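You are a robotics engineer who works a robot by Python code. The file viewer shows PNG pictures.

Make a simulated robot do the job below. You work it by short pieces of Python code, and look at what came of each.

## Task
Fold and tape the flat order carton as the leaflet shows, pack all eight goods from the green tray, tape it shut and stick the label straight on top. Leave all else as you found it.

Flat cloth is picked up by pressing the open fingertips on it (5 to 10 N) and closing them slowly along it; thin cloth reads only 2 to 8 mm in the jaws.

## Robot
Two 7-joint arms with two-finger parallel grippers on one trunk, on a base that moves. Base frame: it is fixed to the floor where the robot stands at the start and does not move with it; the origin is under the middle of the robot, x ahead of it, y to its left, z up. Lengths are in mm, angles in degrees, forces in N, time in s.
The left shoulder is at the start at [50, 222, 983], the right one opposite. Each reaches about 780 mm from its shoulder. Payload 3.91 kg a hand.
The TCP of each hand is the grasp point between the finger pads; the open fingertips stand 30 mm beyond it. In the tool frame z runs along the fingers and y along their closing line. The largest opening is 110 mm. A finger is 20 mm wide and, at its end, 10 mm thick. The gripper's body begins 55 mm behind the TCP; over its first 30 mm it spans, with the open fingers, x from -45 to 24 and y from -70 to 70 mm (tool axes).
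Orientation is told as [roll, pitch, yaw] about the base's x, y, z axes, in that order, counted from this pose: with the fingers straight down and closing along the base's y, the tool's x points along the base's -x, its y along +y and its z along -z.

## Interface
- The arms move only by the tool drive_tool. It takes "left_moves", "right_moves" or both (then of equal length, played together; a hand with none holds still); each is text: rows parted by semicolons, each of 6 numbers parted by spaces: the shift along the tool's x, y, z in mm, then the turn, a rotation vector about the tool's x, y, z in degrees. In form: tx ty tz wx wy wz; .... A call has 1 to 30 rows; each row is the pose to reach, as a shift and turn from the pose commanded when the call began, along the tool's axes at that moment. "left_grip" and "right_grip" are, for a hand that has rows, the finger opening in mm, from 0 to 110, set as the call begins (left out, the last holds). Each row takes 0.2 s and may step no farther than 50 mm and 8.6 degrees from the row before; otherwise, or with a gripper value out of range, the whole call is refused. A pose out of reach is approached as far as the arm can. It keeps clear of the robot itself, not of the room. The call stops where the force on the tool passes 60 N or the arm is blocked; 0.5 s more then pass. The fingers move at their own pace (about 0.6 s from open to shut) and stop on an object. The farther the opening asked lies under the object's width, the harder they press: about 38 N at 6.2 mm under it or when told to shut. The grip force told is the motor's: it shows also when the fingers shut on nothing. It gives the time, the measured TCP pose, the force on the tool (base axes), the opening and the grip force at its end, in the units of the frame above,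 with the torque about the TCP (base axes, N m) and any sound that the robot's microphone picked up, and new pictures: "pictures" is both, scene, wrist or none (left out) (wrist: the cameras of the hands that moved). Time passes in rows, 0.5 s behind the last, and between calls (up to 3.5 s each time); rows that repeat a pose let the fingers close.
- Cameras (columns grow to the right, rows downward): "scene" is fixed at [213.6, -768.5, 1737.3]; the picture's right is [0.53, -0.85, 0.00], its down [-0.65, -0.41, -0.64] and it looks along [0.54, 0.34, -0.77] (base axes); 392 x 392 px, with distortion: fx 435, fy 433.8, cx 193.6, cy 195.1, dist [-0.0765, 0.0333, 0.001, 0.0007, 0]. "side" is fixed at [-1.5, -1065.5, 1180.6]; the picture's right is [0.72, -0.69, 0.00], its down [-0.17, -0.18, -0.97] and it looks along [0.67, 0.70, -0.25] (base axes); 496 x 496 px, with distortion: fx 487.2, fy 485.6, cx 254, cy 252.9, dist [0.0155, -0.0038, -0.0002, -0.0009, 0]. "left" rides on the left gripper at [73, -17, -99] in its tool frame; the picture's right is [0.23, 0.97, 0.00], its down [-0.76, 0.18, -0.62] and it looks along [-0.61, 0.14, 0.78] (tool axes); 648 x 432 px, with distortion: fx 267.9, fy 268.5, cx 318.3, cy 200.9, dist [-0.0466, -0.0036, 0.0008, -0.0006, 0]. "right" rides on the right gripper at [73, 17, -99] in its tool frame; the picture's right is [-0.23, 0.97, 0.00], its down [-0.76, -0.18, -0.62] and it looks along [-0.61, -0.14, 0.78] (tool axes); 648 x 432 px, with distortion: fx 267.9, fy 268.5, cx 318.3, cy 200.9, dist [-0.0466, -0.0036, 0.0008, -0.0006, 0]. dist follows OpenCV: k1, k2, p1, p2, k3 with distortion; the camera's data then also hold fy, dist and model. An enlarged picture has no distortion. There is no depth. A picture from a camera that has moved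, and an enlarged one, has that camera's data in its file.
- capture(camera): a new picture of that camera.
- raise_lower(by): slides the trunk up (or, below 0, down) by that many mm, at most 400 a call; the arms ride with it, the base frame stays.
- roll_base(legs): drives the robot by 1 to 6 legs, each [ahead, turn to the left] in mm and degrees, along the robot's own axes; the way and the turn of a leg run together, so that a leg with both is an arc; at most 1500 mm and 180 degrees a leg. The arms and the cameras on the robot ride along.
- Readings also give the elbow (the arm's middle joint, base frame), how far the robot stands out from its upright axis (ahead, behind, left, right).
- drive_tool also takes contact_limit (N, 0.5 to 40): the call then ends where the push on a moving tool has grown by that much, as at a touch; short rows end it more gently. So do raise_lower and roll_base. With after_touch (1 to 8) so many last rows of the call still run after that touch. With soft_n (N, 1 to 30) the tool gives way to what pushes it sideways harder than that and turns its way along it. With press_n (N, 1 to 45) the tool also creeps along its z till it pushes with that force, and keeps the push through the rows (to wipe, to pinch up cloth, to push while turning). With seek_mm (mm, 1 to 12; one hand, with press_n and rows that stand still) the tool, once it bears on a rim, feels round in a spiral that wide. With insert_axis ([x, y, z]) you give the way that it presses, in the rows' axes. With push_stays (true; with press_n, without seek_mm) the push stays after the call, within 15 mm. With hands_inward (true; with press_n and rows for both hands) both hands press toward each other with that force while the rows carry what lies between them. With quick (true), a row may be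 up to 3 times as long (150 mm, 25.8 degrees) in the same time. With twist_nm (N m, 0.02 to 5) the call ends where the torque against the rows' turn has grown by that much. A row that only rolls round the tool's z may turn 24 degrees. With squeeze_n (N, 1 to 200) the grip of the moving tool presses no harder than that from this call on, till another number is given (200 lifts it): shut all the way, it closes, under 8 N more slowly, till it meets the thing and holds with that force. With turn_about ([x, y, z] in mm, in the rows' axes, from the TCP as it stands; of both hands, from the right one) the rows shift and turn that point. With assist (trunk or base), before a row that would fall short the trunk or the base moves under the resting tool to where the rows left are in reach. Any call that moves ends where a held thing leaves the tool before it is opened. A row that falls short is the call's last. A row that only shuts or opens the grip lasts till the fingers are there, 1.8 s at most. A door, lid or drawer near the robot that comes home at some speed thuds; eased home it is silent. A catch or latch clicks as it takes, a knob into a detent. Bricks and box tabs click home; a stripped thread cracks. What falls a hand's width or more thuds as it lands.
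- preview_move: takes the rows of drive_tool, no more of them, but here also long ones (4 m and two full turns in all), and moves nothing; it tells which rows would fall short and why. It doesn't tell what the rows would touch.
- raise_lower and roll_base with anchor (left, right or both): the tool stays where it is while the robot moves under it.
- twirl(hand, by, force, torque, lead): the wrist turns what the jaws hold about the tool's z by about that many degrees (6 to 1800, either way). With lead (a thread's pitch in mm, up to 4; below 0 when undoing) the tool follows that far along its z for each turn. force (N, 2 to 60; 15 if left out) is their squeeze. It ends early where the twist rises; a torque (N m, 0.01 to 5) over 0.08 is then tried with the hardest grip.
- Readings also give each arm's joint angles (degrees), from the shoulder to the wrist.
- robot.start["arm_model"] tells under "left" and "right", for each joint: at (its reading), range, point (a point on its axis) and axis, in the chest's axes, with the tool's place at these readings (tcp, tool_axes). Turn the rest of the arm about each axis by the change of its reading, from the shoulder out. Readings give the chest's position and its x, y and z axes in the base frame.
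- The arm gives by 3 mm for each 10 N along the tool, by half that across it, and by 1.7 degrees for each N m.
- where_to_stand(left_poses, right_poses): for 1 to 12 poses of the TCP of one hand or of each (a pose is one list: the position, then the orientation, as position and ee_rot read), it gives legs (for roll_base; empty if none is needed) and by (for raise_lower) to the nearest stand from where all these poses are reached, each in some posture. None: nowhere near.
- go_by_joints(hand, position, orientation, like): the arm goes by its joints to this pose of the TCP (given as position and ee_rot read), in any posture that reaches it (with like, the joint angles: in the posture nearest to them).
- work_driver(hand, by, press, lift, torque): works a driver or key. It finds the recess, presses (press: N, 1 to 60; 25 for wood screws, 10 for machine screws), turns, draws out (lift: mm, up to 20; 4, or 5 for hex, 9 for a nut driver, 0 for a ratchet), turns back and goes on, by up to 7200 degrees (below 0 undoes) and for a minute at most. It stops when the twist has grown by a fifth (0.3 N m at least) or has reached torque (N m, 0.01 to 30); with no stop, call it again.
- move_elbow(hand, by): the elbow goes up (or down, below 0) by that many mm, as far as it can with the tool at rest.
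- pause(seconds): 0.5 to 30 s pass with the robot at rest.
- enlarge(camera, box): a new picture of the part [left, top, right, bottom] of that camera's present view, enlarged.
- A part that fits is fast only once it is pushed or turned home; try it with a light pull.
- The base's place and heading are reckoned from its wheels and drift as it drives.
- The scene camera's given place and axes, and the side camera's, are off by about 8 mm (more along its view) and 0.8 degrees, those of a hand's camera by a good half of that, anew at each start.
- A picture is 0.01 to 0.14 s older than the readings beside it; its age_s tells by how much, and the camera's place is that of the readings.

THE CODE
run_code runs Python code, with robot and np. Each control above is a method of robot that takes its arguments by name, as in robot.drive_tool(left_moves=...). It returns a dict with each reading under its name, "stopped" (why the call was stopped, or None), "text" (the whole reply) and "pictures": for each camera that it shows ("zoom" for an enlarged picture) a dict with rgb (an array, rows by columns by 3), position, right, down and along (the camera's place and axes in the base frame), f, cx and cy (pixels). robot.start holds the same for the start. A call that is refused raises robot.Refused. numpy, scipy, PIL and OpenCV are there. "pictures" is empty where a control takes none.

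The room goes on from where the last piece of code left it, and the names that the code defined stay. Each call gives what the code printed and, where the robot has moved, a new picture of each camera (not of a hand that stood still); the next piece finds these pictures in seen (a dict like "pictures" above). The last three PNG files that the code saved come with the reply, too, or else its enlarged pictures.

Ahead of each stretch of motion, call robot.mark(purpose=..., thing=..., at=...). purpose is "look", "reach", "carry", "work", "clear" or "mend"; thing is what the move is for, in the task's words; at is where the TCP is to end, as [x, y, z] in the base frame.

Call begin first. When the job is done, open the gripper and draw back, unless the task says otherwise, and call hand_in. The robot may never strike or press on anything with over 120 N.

Request:
begin()

```text
The code runs in /workdir/runs/start0.
clock: 0.0
left_position: [396.2, -76.7, 1044.6]
left_ee_rot: [0.0, 0.0, 0.0]
left_contact_force: [-0.2, 0.1, -1.0]
left_torque: [-0.03, -0.01, -0.01]
left_width: 109.9
left_finger_force: 0.1
left_joint angles: [121.8, -4.7, -83.4, 62.2, -62.7, 107.0, -106.9]
left_elbow: [298.2, 177.6, 1141.6]
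right_position: [257.4, -395.1, 1051.4]
right_ee_rot: [0.1, 0.0, 0.1]
right_contact_force: [-0.3, 0.4, 0.1]
right_torque: [0.0, -0.02, -0.01]
right_width: 110.2
right_finger_force: 0.0
right_joint angles: [21.8, 114.3, 15.0, 108.8, -52.8, 115.2, -154.2]
right_elbow: [22.5, -491.6, 1108.0]
trunk travel left (down, up): [-225.0, 257.0]
robot x, y, heading: [-0.3, -1.2, 0.1]
stands out: [441.0, 293.0, 293.0, 562.0]
chest position: [-0.7, 0.1, 982.4]
chest axes: [[1.0, 0.0, 0.0], [0.0, 1.0, 0.0], [0.0, 0.0, 1.0]]
at 0 s; pictures: scene, right, left, side
```

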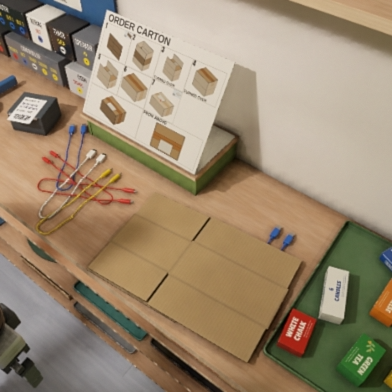

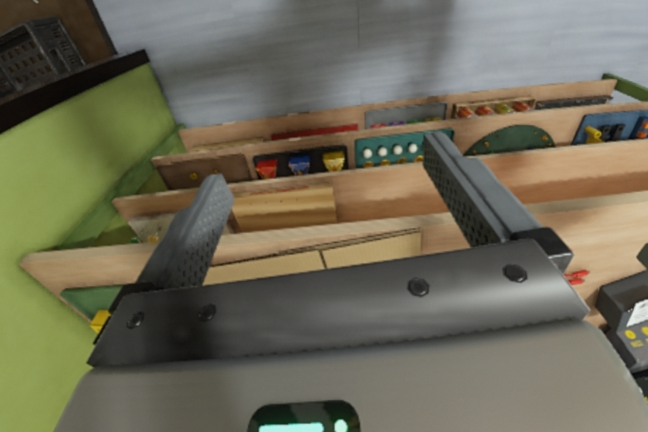

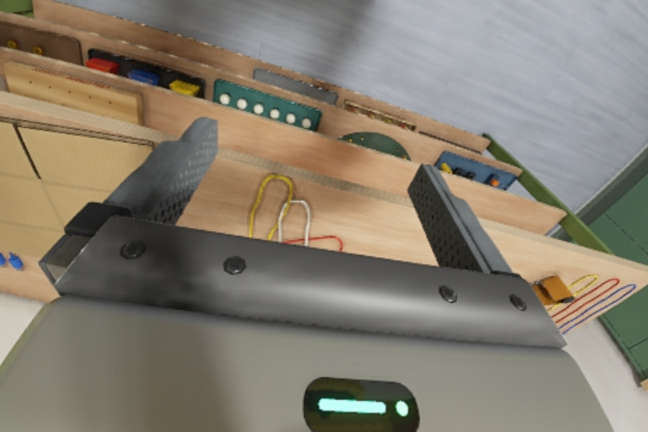

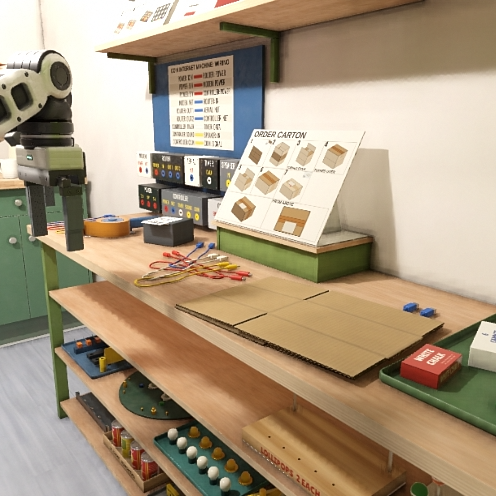

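```python
from PIL import Image
import json
print(robot.start.keys())
print(robot.start["arm_model"])
for k,v in robot.start["pictures"].items():
    print(k,{a:b for a,b in v.items() if a!='rgb'})
r=robot.enlarge(camera="scene", box=[80,0,240,180])
Image.fromarray(r["pictures"]["zoom"]["rgb"]).save("a.png")
r=robot.enlarge(camera="side", box=[205,120,375,260])
Image.fromarray(r["pictures"]["zoom"]["rgb"]).save("b.png")
print(r["text"])
```

```text
dict_keys(['stopped', 'text', 'clock', 'left_position', 'left_ee_rot', 'left_contact_force', 'left_torque', 'left_width', 'left_finger_force', 'left_joint angles', 'left_elbow', 'right_position', 'right_ee_rot', 'right_contact_force', 'right_torque', 'right_width', 'right_finger_force', 'right_joint angles', 'right_elbow', 'trunk travel left (down, up)', 'robot x, y, heading', 'stands out', 'chest position', 'chest axes', 'pictures', 'arm_model'])
{'left': {'at': [121.82, -4.69, -83.37, 62.22, -62.67, 107.05, -106.94], 'range': [[-66.0, 170.0], [-23.0, 147.0], [-147.0, 147.0], [2.0, 144.0], [-164.0, 164.0], [-115.0, 115.0], [-172.0, 172.0]], 'point': [[50.0, 157.8, 0.0], [50.0, 222.2, 0.0], [125.6, 214.9, 46.9], [299.4, 178.1, 157.5], [341.4, 101.7, 193.4], [396.2, -77.3, 250.9], [396.2, -77.4, 195.9]], 'axis': [[0.0, -1.0, 0.0], [-0.5273, 0.0, 0.8497], [-0.8469, 0.0817, -0.5255], [0.5157, -0.1151, -0.849], [-0.2798, 0.914, -0.2939], [0.9562, 0.2928, 0.0004], [-0.0006, 0.0006, 1.0]], 'slides': [False, False, False, False, False, False, False], 'tcp': [396.3, -77.4, 60.9], 'tool_axes': [[-1.0, -0.0016, -0.0006], [-0.0016, 1.0, -0.0006], [0.0006, -0.0006, -1.0]]}, 'right': {'at': [21.78, 114.28, 15.05, 108.75, -52.78, 115.16, -154.17], 'range': [[-66.0, 170.0], [-23.0, 147.0], [-147.0, 147.0], [2.0, 144.0], [-164.0, 164.0], [-115.0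, 115.0], [-172.0, 172.0]], 'point': [[50.0, -157.8, 0.0], [50.0, -222.2, 0.0], [36.4, -303.6, 34.1], [20.8, -491.4, 125.2], [98.2, -471.6, 175.3], [257.8, -394.5, 258.5], [257.8, -394.5, 203.5]], 'axis': [[0.0, -1.0, 0.0], [-0.9286, 0.0, -0.3711], [-0.1526, -0.9115, 0.3819], [-0.5677, 0.3971, 0.7211], [0.8151, 0.3941, 0.4247], [-0.4354, 0.9002, 0.0003], [-0.0006, 0.0, -1.0]], 'slides': [False, False, False, False, False, False, False], 'tcp': [257.7, -394.5, 68.5], 'tool_axes': [[-1.0, 0.0002, 0.0006], [0.0002, 1.0, 0.0], [-0.0006, 0.0, -1.0]]}}
scene {'position': array([ 213.6, -768.5, 1737.3]), 'right': array([ 0.5333, -0.8459,  0.    ]), 'down': array([-0.6475, -0.4082, -0.6435]), 'along': array([ 0.5444,  0.3432, -0.7654]), 'f': 435.0, 'cx': 193.6, 'cy': 195.1, 'fy': 433.8, 'dist': array([-0.0765,  0.0333,  0.001 ,  0.0007,  0.    ]), 'model': 'radial', 'age_s': 0.047}
right {'position': array([ 183.9, -377.1, 1151.1]), 'right': array([2.270e-01, 9.739e-01, 6.000e-04]), 'down': array([ 0.7611, -0.1778,  0.6239]), 'along': array([ 0.6077, -0.1411, -0.7815]), 'f': 267.9, 'cx': 318.3, 'cy': 200.9, 'fy': 268.5, 'dist': array([-0.0466, -0.0036,  0.0008, -0.0006,  0.    ]), 'model': 'radial', 'age_s': 0.028}
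left {'position': array([ 323.1,  -94.7, 1142.3]), 'right': array([-0.2301,  0.9732, -0.001 ]), 'down': array([0.7609, 0.1807, 0.6233]), 'along': array([ 0.6067,  0.1427, -0.782 ]), 'f': 267.9, 'cx': 318.3, 'cy': 200.9, 'fy': 268.5, 'dist': array([-0.0466, -0.0036,  0.0008, -0.0006,  0.    ]), 'model': 'radial', 'age_s': 0.033}
side {'position': array([   -1.5, -1065.5,  1180.6]), 'right': array([ 0.7245, -0.6893,  0.    ]), 'down': array([-0.1695, -0.1782, -0.9693]), 'along': array([ 0.6681,  0.7022, -0.2459]), 'f': 487.2, 'cx': 254.0, 'cy': 252.9, 'fy': 485.6, 'dist': array([ 0.0155, -0.0038, -0.0002, -0.0009,  0.    ]), 'model': 'radial', 'age_s': 0.038}
2.92 times; it has an f, cx and cy of its own
at 0 s; pictures: a.png, b.png
```

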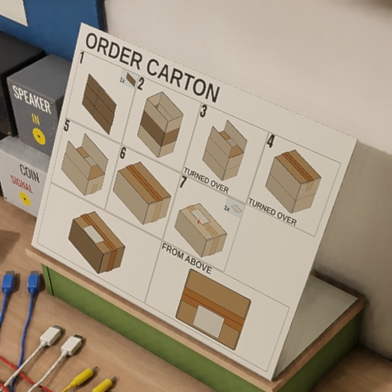

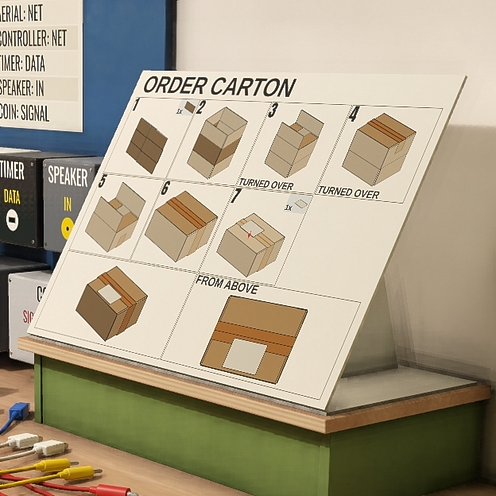

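```python
def zoom(cam,box,name=None,scale=2):
    r=robot.enlarge(camera=cam, box=box)
    z=r["pictures"]["zoom"]
    if name:
        im=Image.fromarray(z["rgb"]); im=im.resize((int(im.width*scale),int(im.height*scale)),Image.LANCZOS); im.save(name)
    return z
z=zoom("side",[230,140,305,215],"a.png")
z=zoom("side",[285,140,360,215],"b.png")
z=zoom("side",[225,175,330,255],"c.png")
```

```text
at 0 s; pictures: a.png, b.png, c.png
```

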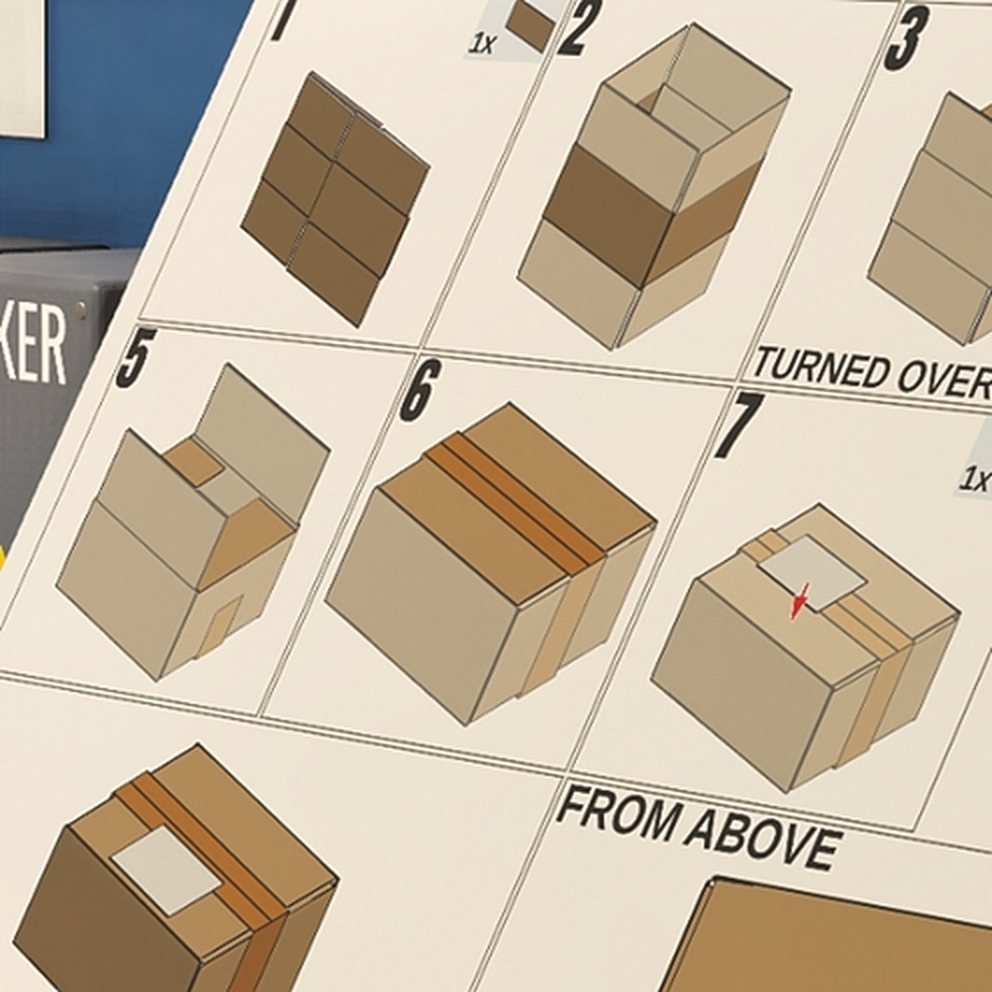

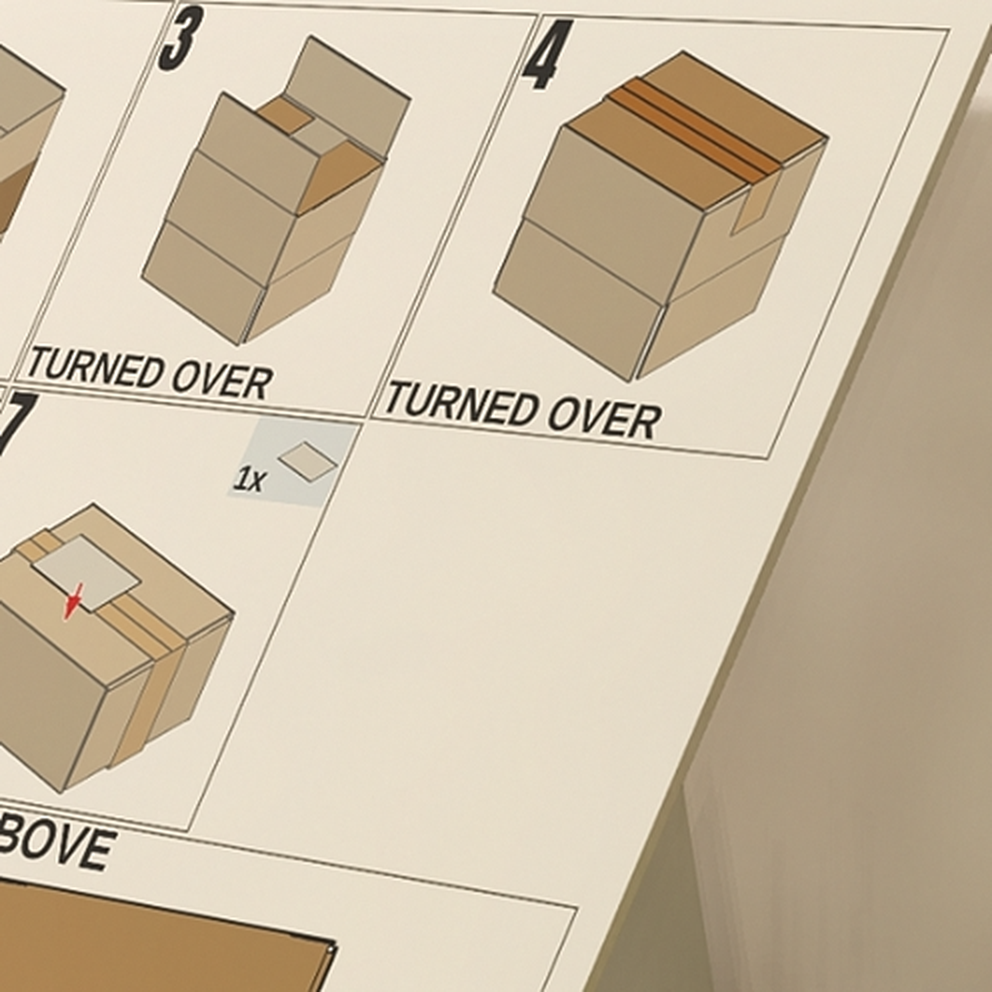

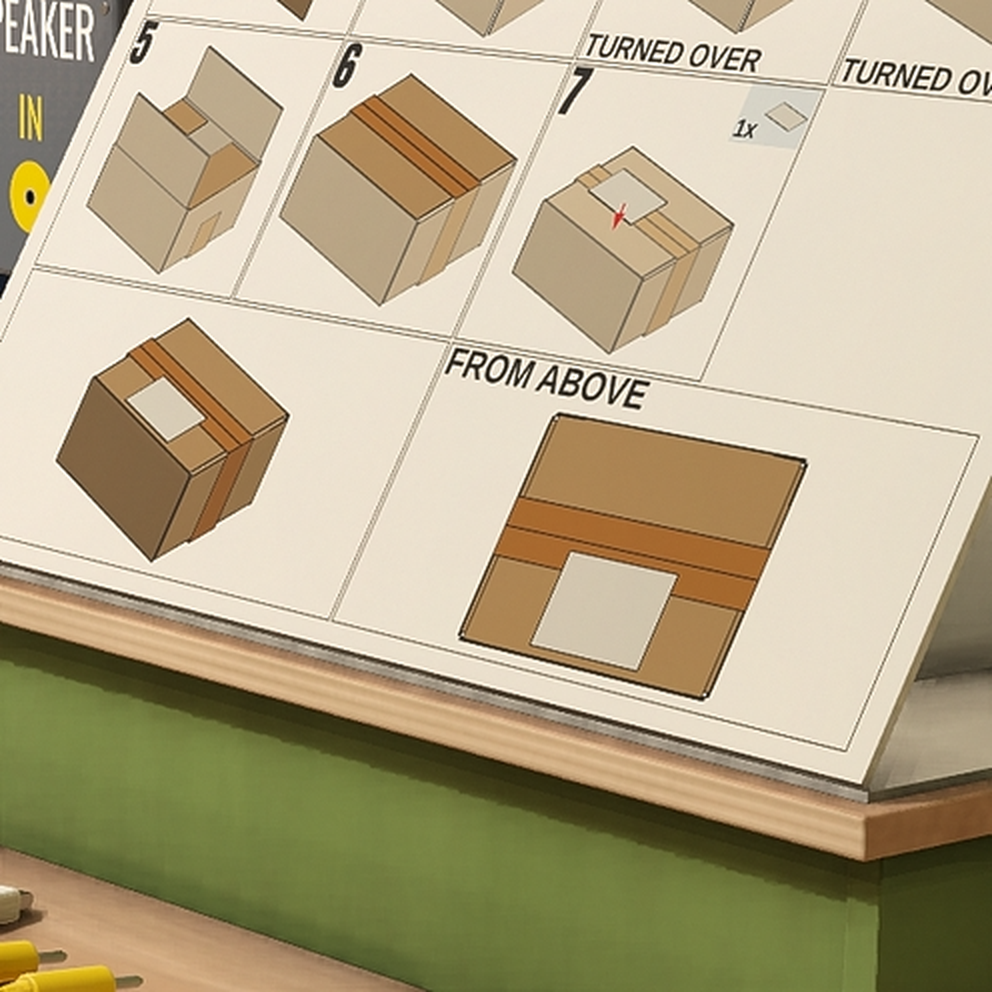

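```python
z=zoom("scene",[70,160,310,392],"a.png",2.5)
z=zoom("scene",[250,210,392,392],"b.png",2.5)
z=zoom("side",[0,160,230,330],"c.png",2)
```

```text
at 0 s; pictures: a.png, b.png, c.png
```

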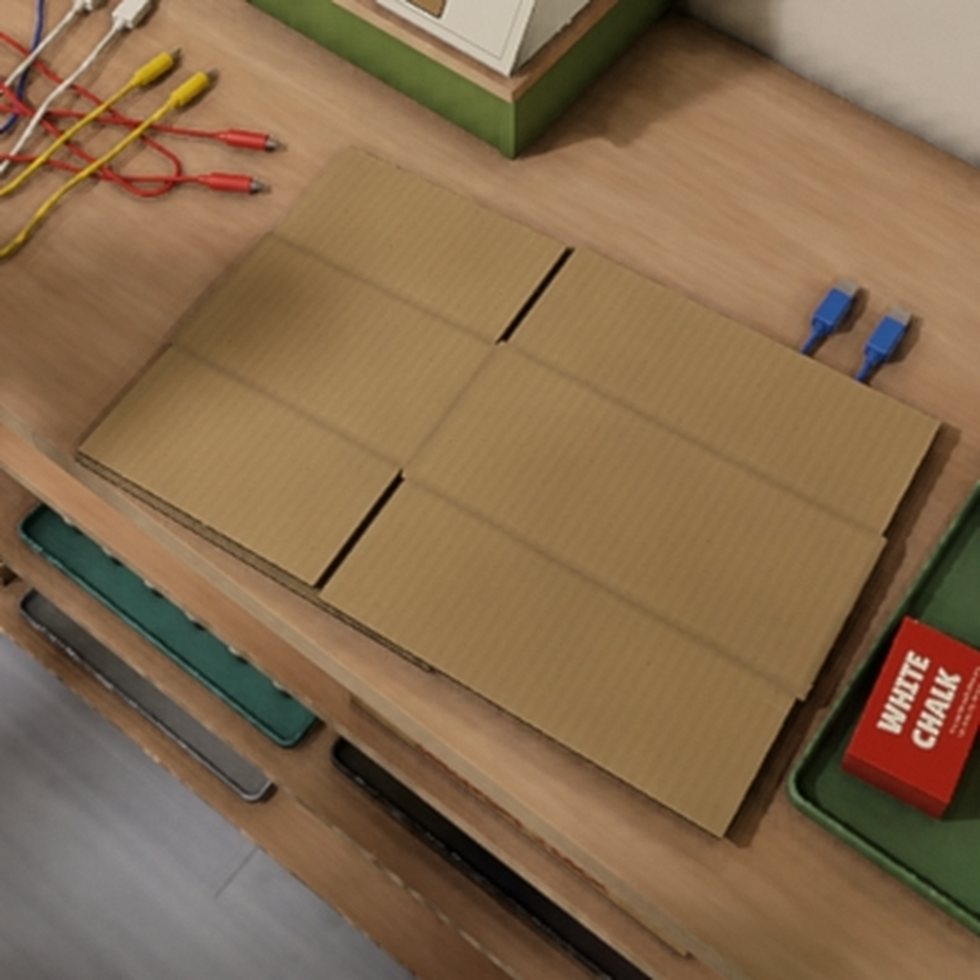

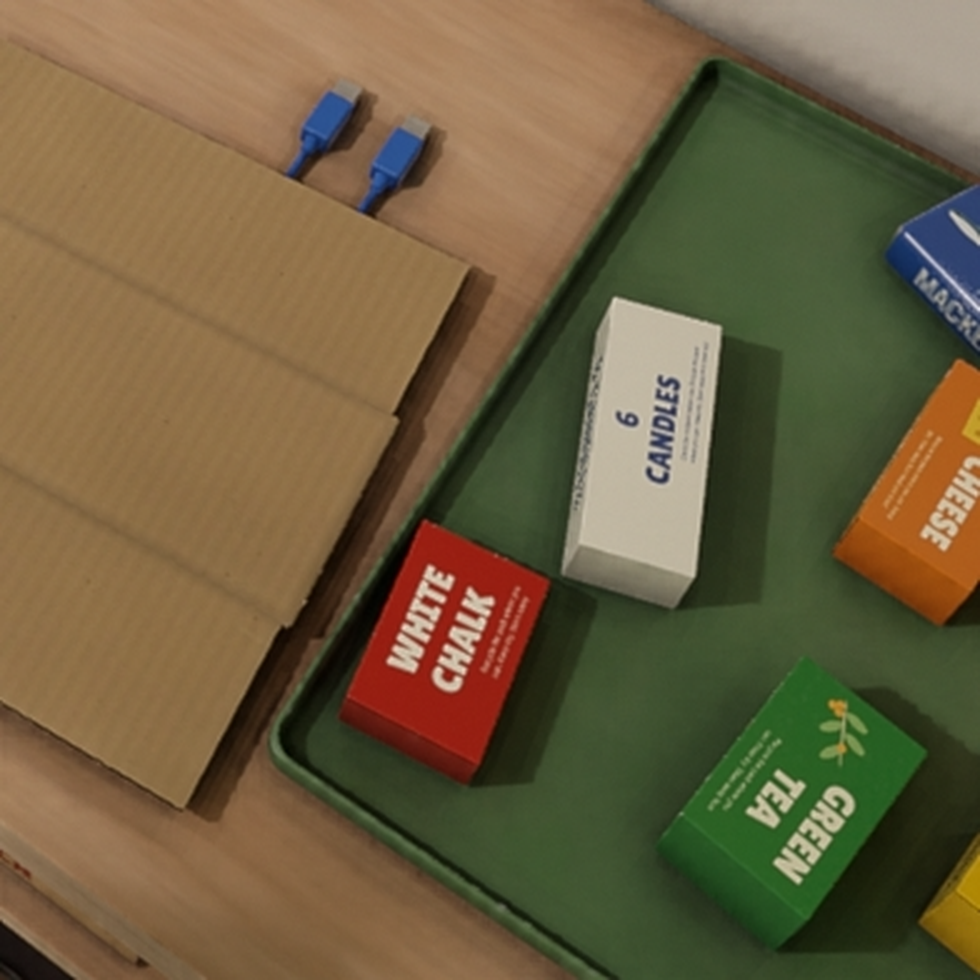

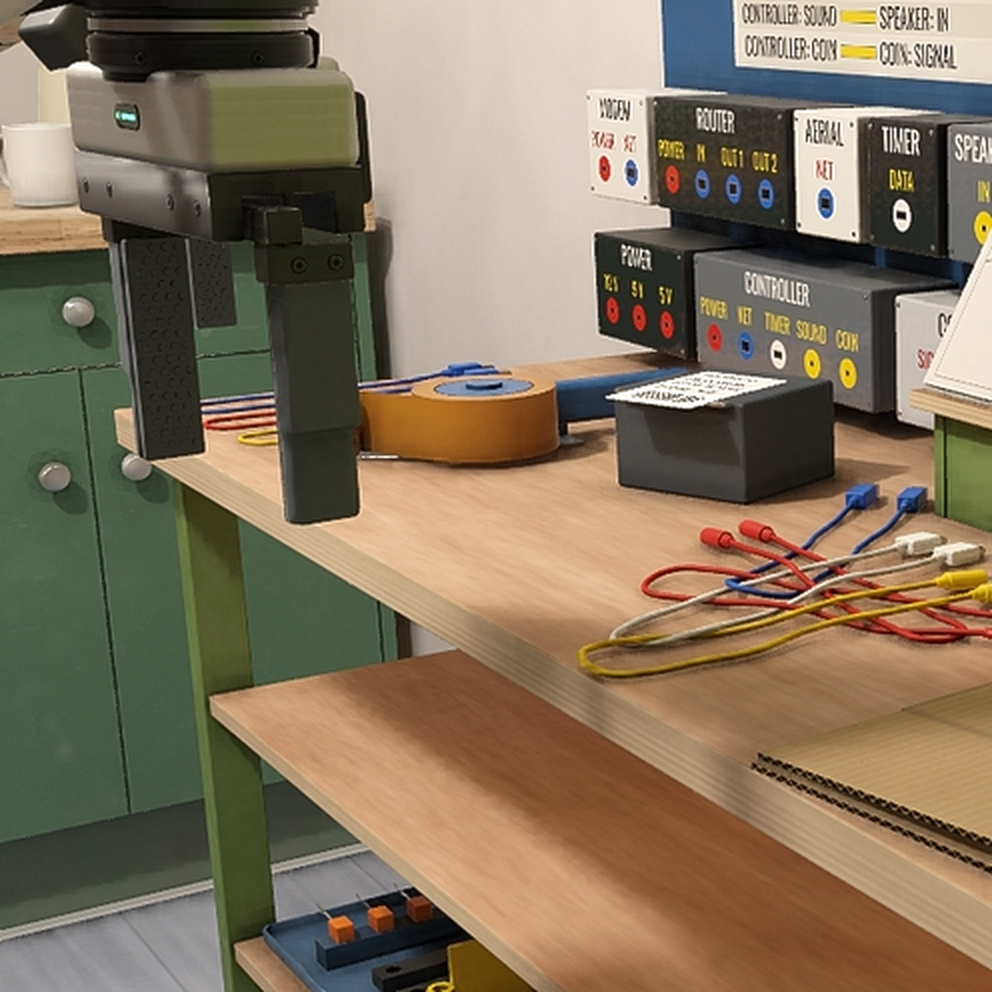

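```python
z=zoom("scene",[0,60,90,150],"a.png",2.5)
z=zoom("side",[60,195,200,265],"b.png",2)
z=zoom("side",[160,250,496,440],"c.png",2.5)
```

```text
at 0 s; pictures: a.png, b.png, c.png
```

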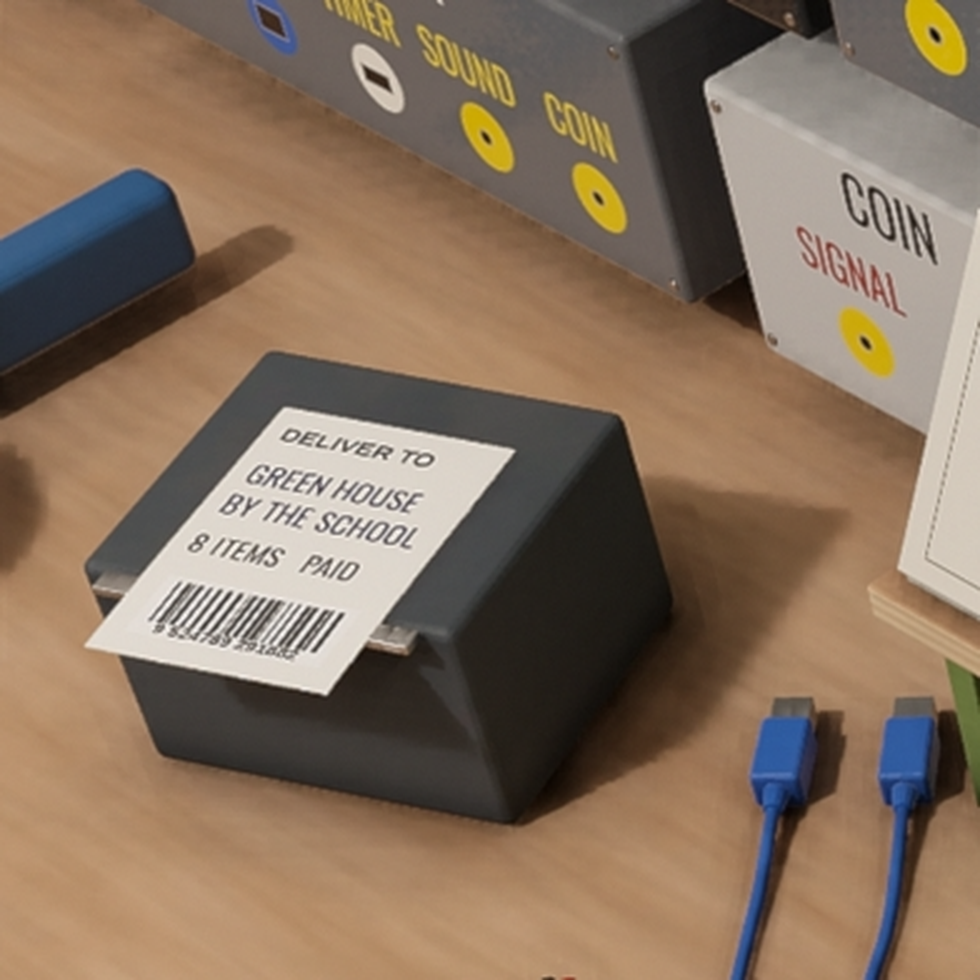

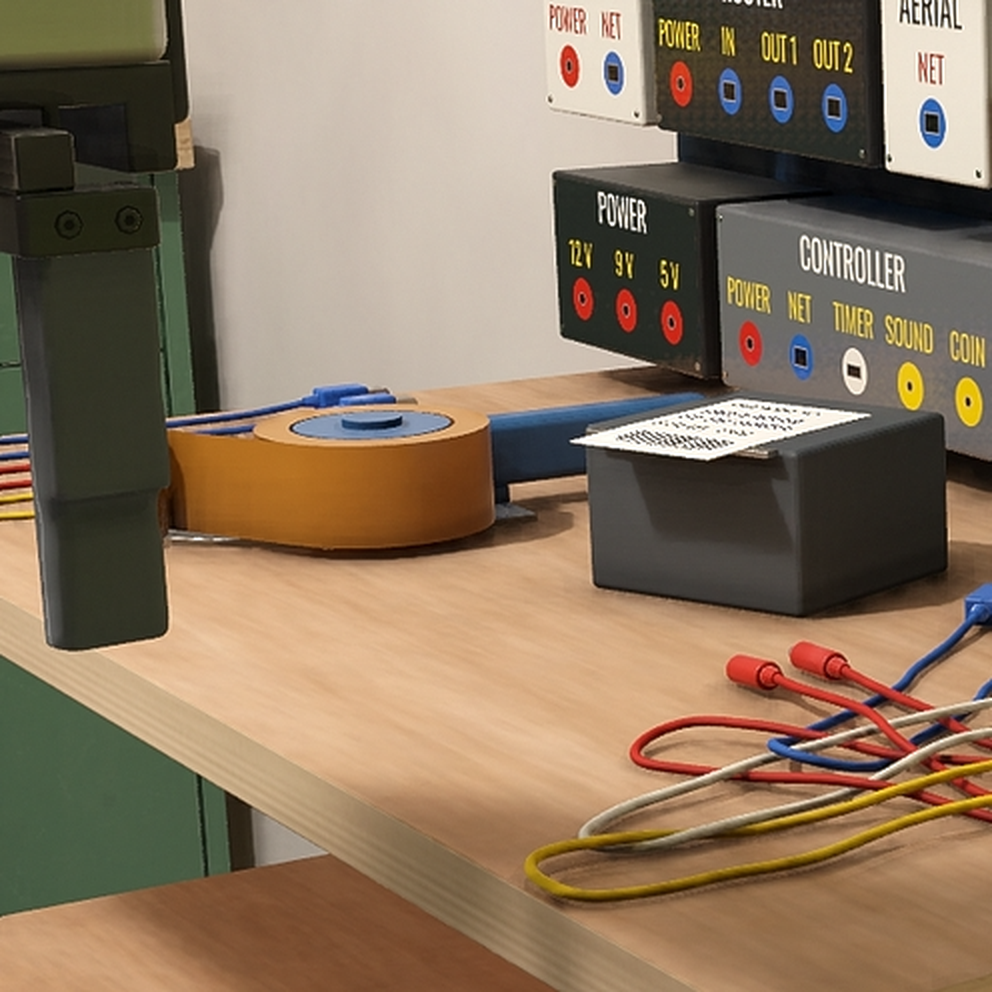

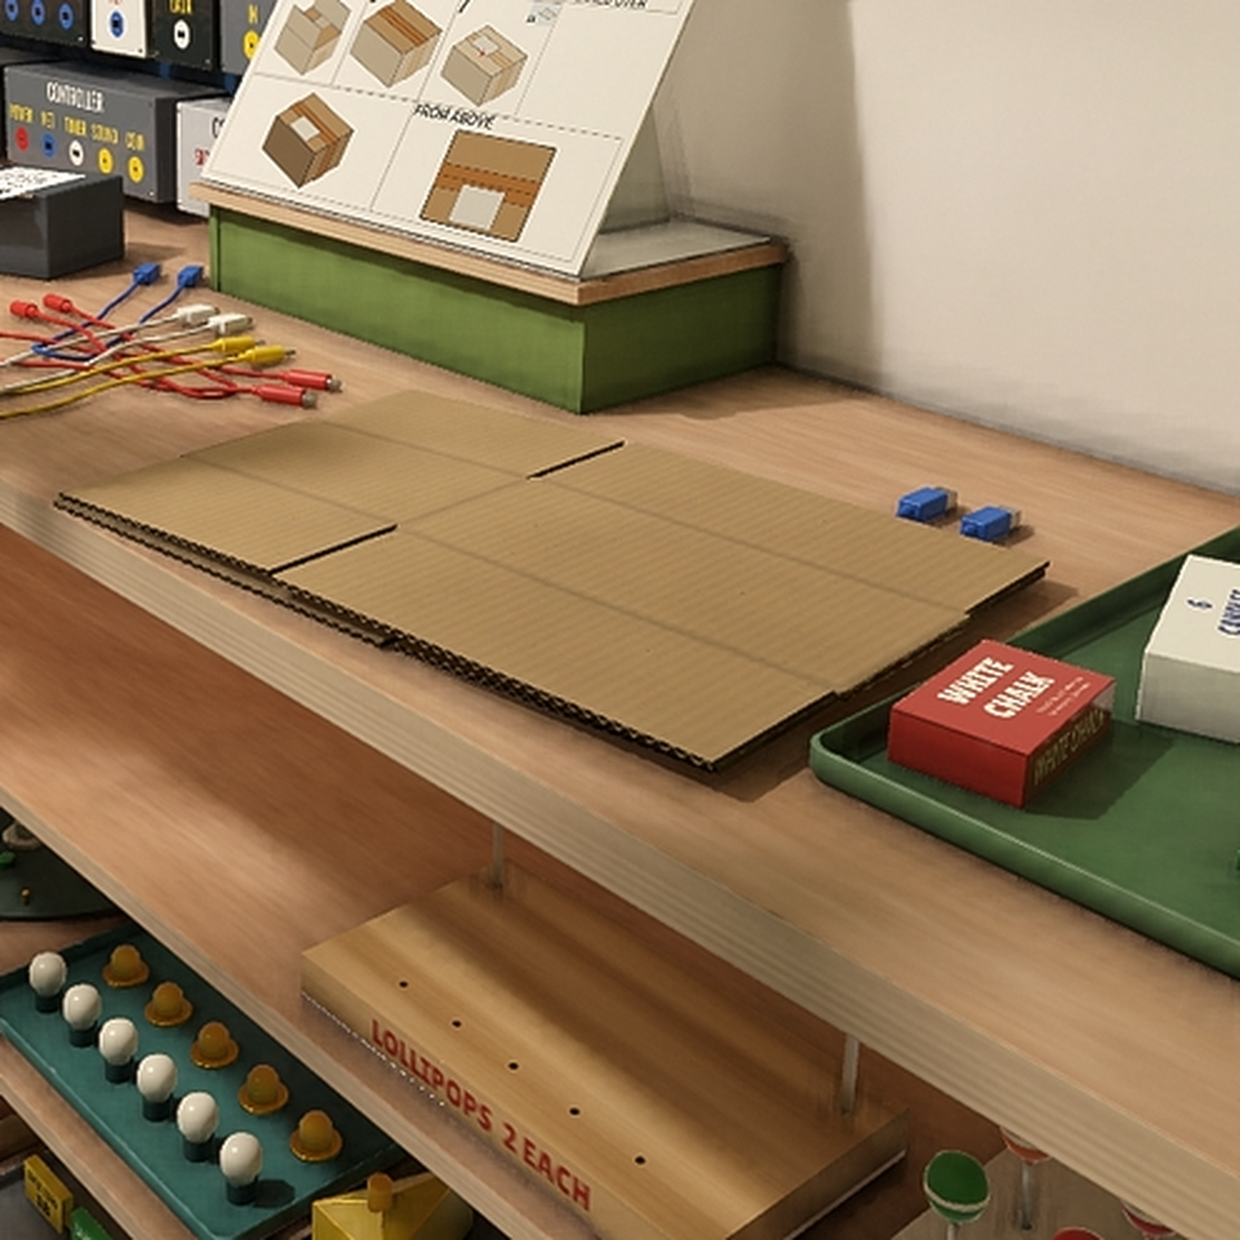

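```python
import cv2
from scipy.spatial.transform import Rotation as Rot
np.set_printoptions(precision=1,suppress=True,linewidth=160)
def camK(c):
    return np.array([[c['f'],0,c['cx']],[0,c.get('fy',c['f']),c['cy']],[0,0,1.]])
def ray(c,u,v):
    d=c.get('dist',None)
    if d is None: d=np.zeros(5)
    p=cv2.undistortPointsIter(np.array([[[u,v]]],float),camK(c),np.array(d,float),None,None,(3,50,1e-9))[0,0]
    r=p[0]*np.array(c['right'])+p[1]*np.array(c['down'])+np.array(c['along'])
    return np.array(c['position'],float), r/np.linalg.norm(r)
def onz(c,u,v,z):
    o,r=ray(c,u,v); return o+r*(z-o[2])/r[2]
def onplane(c,u,v,p,n):
    o,r=ray(c,u,v); n=np.array(n,float); return o+r*((np.array(p)-o)@n)/(r@n)
def tri(*obs):
    A=np.zeros((3,3));b=np.zeros(3);R=[]
    for c,u,v in obs:
        o,r=ray(c,u,v);M=np.eye(3)-np.outer(r,r);A+=M;b+=M@o;R.append((o,M))
    p=np.linalg.solve(A,b)
    return p,[round(float(np.linalg.norm(M@(p-o))),1) for o,M in R]
def proj(c,P):
    P=np.atleast_2d(np.array(P,float))-c['position']
    R=np.array([c['right'],c['down'],c['along']])
    q=P@R.T
    d=c.get('dist',None)
    if d is None: d=np.zeros(5)
    uv,_=cv2.projectPoints(q,np.zeros(3),np.zeros(3),camK(c),np.array(d,float))
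    return uv[:,0]
def sc(z,s):
    # camera dict for an image scaled by s
    c=dict(z); c['f']=z['f']*s; c['fy']=z.get('fy',z['f'])*s; c['cx']=(z['cx']+.5)*s-.5; c['cy']=(z['cy']+.5)*s-.5
    return c
def zoom(cam,box,name=None,size=1000):
    r=robot.enlarge(camera=cam, box=box)
    z=r["pictures"]["zoom"]
    im=Image.fromarray(z["rgb"]); s=size/max(im.size)
    im=im.resize((round(im.width*s),round(im.height*s)),Image.LANCZOS)
    if name: im.save(name)
    c=sc(z,s); c['rgb']=np.array(im)
    return c
A=zoom("scene",[70,160,310,392],None,980)
B=zoom("side",[160,250,496,440],None,1240)
print({k:v for k,v in A.items() if k!='rgb'},A['rgb'].shape,B['rgb'].shape)
pts={'near left':((78,452),(60,495)),'near slot':((319,588),(271,572)),'near right':((724,835),(712,763)),'far right':((941,424),(1047,563)),'far slot':((571,249),(623,442)),'near slot in':((402,474),(396,526)),'far slot in':((501,343),(530,476)),'far left':((350,148),(412,390)),'stand corner':((514,157),(582,413)),'r1':((806,698),(836,694)),'r2':((886,538),(968,613))}
for k,(a,b) in pts.items(): print(k,tri((A,*a),(B,*b)))
```

```text
{'position': array([ 213.6, -768.5, 1737.3]), 'right': array([ 0.5, -0.8,  0. ]), 'down': array([-0.6, -0.4, -0.6]), 'along': array([ 0.5,  0.3, -0.8]), 'f': 1743.0, 'cx': 505.75, 'cy': 158.5, 'age_s': 0.047, 'fy': 1743.0} (980, 980, 3) (1240, 1240, 3)
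near left (array([ 531.3, -270.2,  831.5]), [2.4, 2.4])
near slot (array([ 534.2, -445.4,  837.9]), [2.0, 2.0])
near right (array([ 535.7, -701.1,  835.2]), [3.5, 3.5])
far right (array([ 819.8, -698.6,  836.7]), [3.5, 3.5])
far slot (array([ 811.7, -443.6,  839.5]), [2.1, 2.1])
near slot in (array([ 619. , -444.9,  838.7]), [3.3, 3.3])
far slot in (array([ 726.4, -444.6,  839.5]), [2.5, 2.5])
far left (array([ 809.8, -270.3,  833.6]), [2.7, 2.7])
stand corner (array([ 867.2, -366.6,  827.3]), [3.0, 3.0])
r1 (array([ 622.4, -703.7,  835.8]), [2.2, 2.2])
r2 (array([ 732.4, -702.5,  838. ]), [4.0, 4.0])
at 0 s; pictures: 013_zoom.png, 014_zoom.png
```

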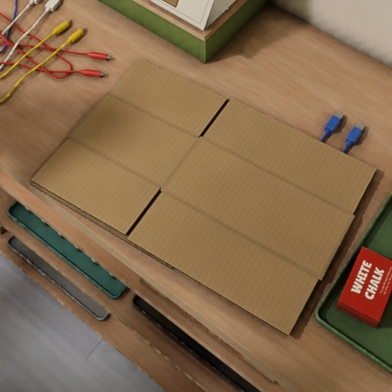

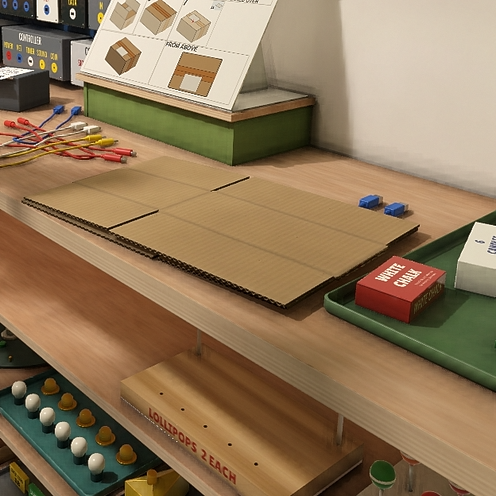

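```python
L1=zoom("left",[500,240,648,350],"a.png",1200)
L2=zoom("side",[55,205,150,250],"b.png",1000)
L3=zoom("right",[0,220,200,380],"c.png",1200)
```

```text
at 0 s; pictures: a.png, b.png, c.png
```

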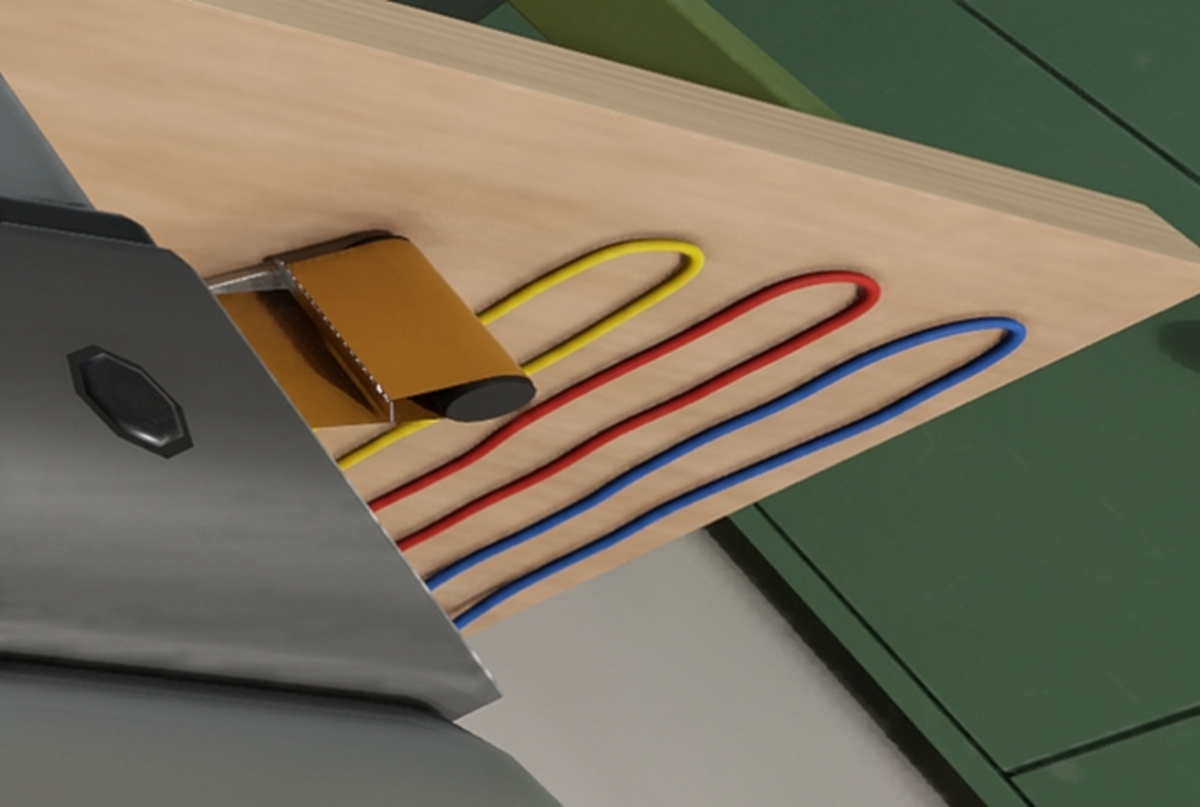

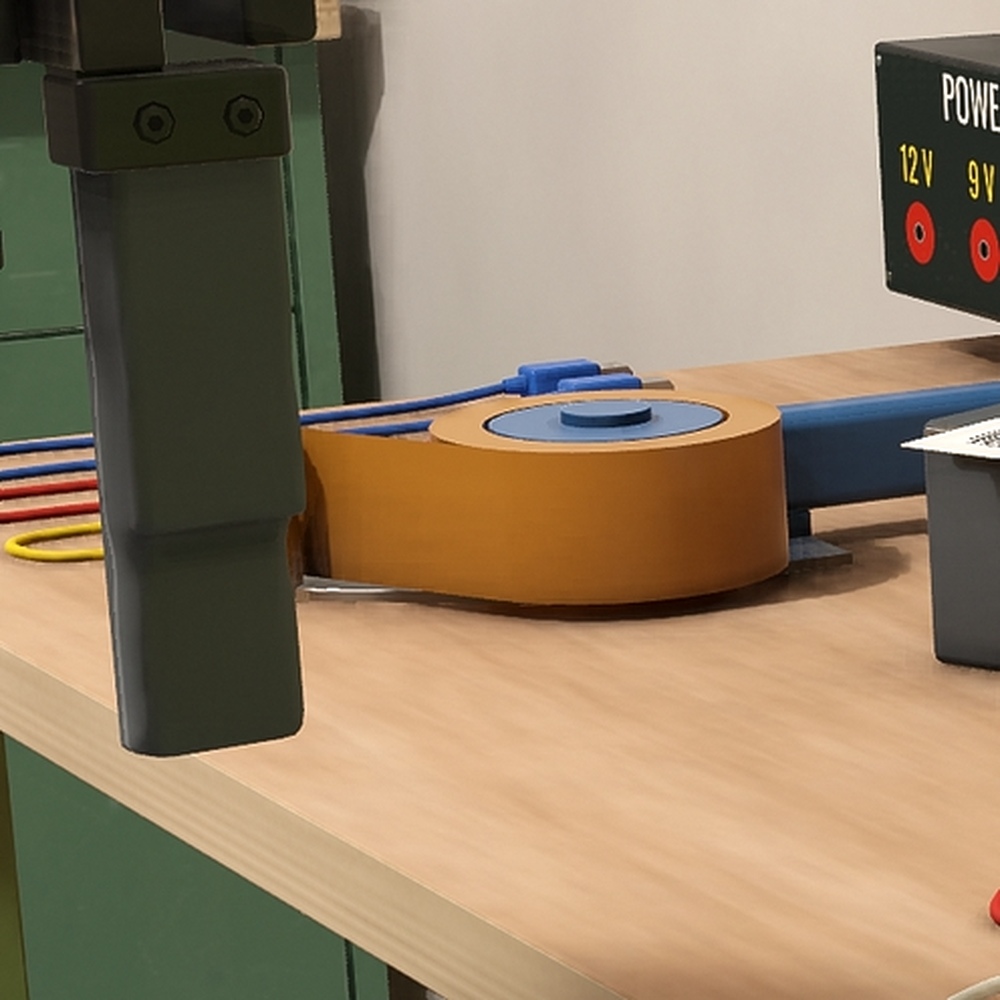

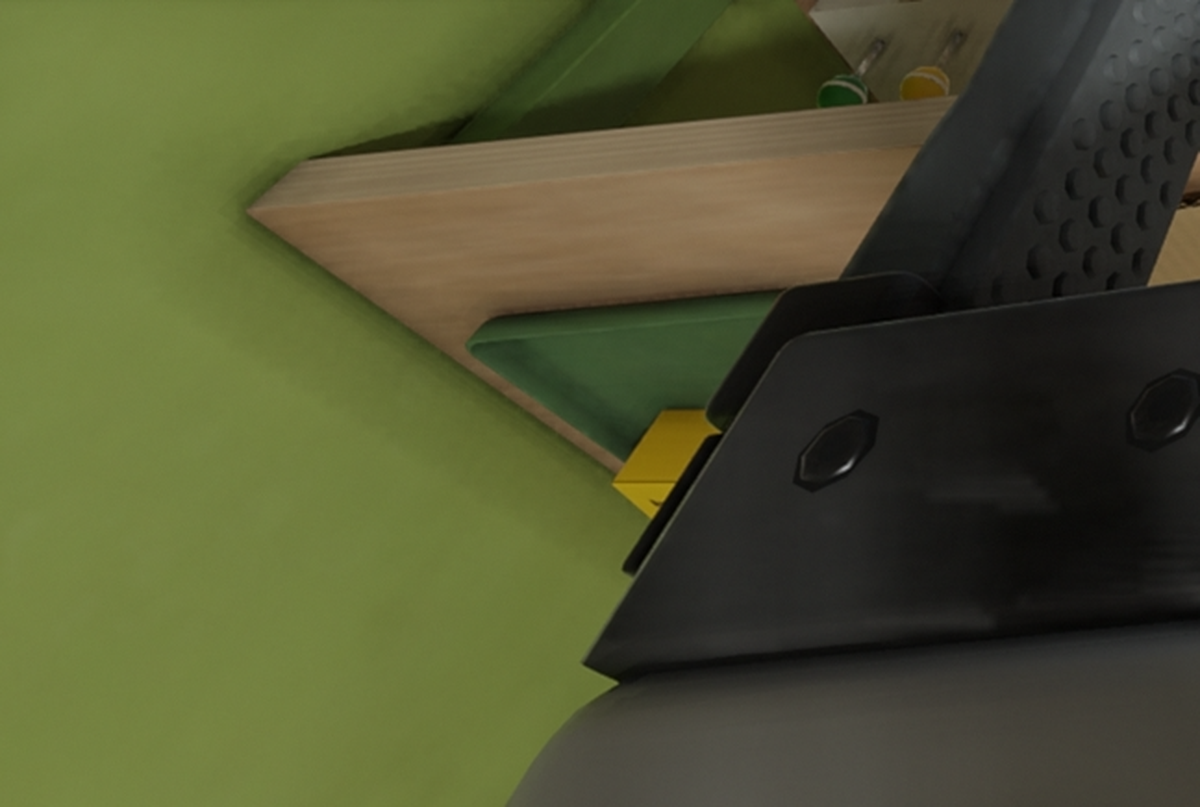

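```python
S0=robot.start['pictures']['scene'];D0=robot.start['pictures']['side'];R0=robot.start['pictures']['right'];L0=robot.start['pictures']['left']
zt=826
print('table right corner',onz(L3,247,211,zt),'wall line',onz(L3,617,472,zt),'front edge',onz(L3,920,146,zt),'tray',onz(L3,466,345,zt+15))
print('table left corner',onz(L1,1205,272,zt),onz(L1,470,632,zt),onz(L1,210,0,zt))
print('roller top',onz(L1,490,397,zt+55),'bottom',onz(L1,385,235,zt+3),'blade',onz(L1,390,415,zt+55),onz(L1,275,262,zt+3))
print('roll centre',onz(L2,605,412,zt+58))
print('front edge side',onz(B,0,480,zt),onz(B,1240,1140,zt), 'wall',onz(B,780,365,zt),onz(B,1230,492,zt))
print('scene: wall',onz(A,680,10,zt),onz(A,975,175,zt),'tray',onz(A,790,785,zt+15),onz(A,975,490,zt+15))
print('blue plugs',onz(A,835,305,zt+6),onz(A,888,335,zt+6),'red',onz(A,275,145,zt+5),onz(A,265,186,zt+5),'yellow',onz(A,215,75,zt+5))
print('side cam things')
print('shelf front lower left',ray(D0,95,51),ray(D0,330,0))
for u,v in [(95,51),(240,12),(330,0)]: print(onplane(D0,u,v,[800,0,0],[1,0,0]))
for u,v in [(150,58),(278,33),(278,82),(220,23),(420,2)]: print(onplane(D0,u,v,[1030,0,0],[1,0,0]))
print('leaflet',tri((S0,114,10),(D0,256,130)),tri((S0,234,64),(D0,365,131)),tri((S0,197,172),(D0,316,246)),tri((S0,82,114),(D0,215,219)))
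Image.fromarray(D0['rgb']).resize((1240,1240),Image.LANCZOS).save('a.png')
Image.fromarray(S0['rgb']).resize((1176,1176),Image.LANCZOS).save('b.png')
Image.fromarray(R0['rgb']).resize((1296,864),Image.LANCZOS).save('c.png')
```

```text
table right corner [  457.3 -1088.9   826. ] wall line [  700.6 -1113.8   826. ] front edge [ 486.9 -767.8  826. ] tray [  552.3 -1053.1   841. ]
table left corner [601.3 761.4 826. ] [875.2 743.9 826. ] [566.1 350.3 826. ]
roller top [649.8 476.8 881. ] bottom [643.4 478.9 829. ] blade [665.  456.2 881. ] [663.7 455.9 829. ]
roll centre [778.6 452.5 884. ]
front edge side [ 530.8 -214.8  826. ] [ 481.6 -923.8  826. ] wall [1061.3 -390.9  826. ] [1024.7 -712.3  826. ]
scene: wall [1050.9 -392.2  826. ] [1019.  -636.7  826. ] tray [ 572.1 -715.9  841. ] [ 783.8 -730.3  841. ]
blue plugs [ 866.2 -603.8  832. ] [ 863.  -641.7  832. ] red [ 784.3 -222.2  831. ] [ 751.8 -238.4  831. ] yellow [ 813.8 -146.8  831. ]
side cam things
shelf front lower left (array([   -1.5, -1065.5,  1180.6]), array([0.4, 0.9, 0.1])) (array([   -1.5, -1065.5,  1180.6]), array([0.8, 0.6, 0.2]))
[ 800.   527.1 1427.8]
[ 800.  -177.9 1436.1]
[ 800.  -431.4 1417.5]
[1030.   565.2 1431.8]
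[1030.   -75.9 1433.9]
[1030.   -77.9 1308.4]
[1030.   167.4 1492.9]
[1030.  -488.6 1440.6]
leaflet (array([1040.6,   12. , 1180.1]), [6.2, 6.2]) (array([ 996.6, -388.4, 1176.4]), [3.8, 3.8]) (array([ 866.5, -365.4,  917. ]), [1.6, 1.6]) (array([881.9,  33.8, 926.5]), [3.7, 3.7])
at 0 s; pictures: a.png, b.png, c.png
```

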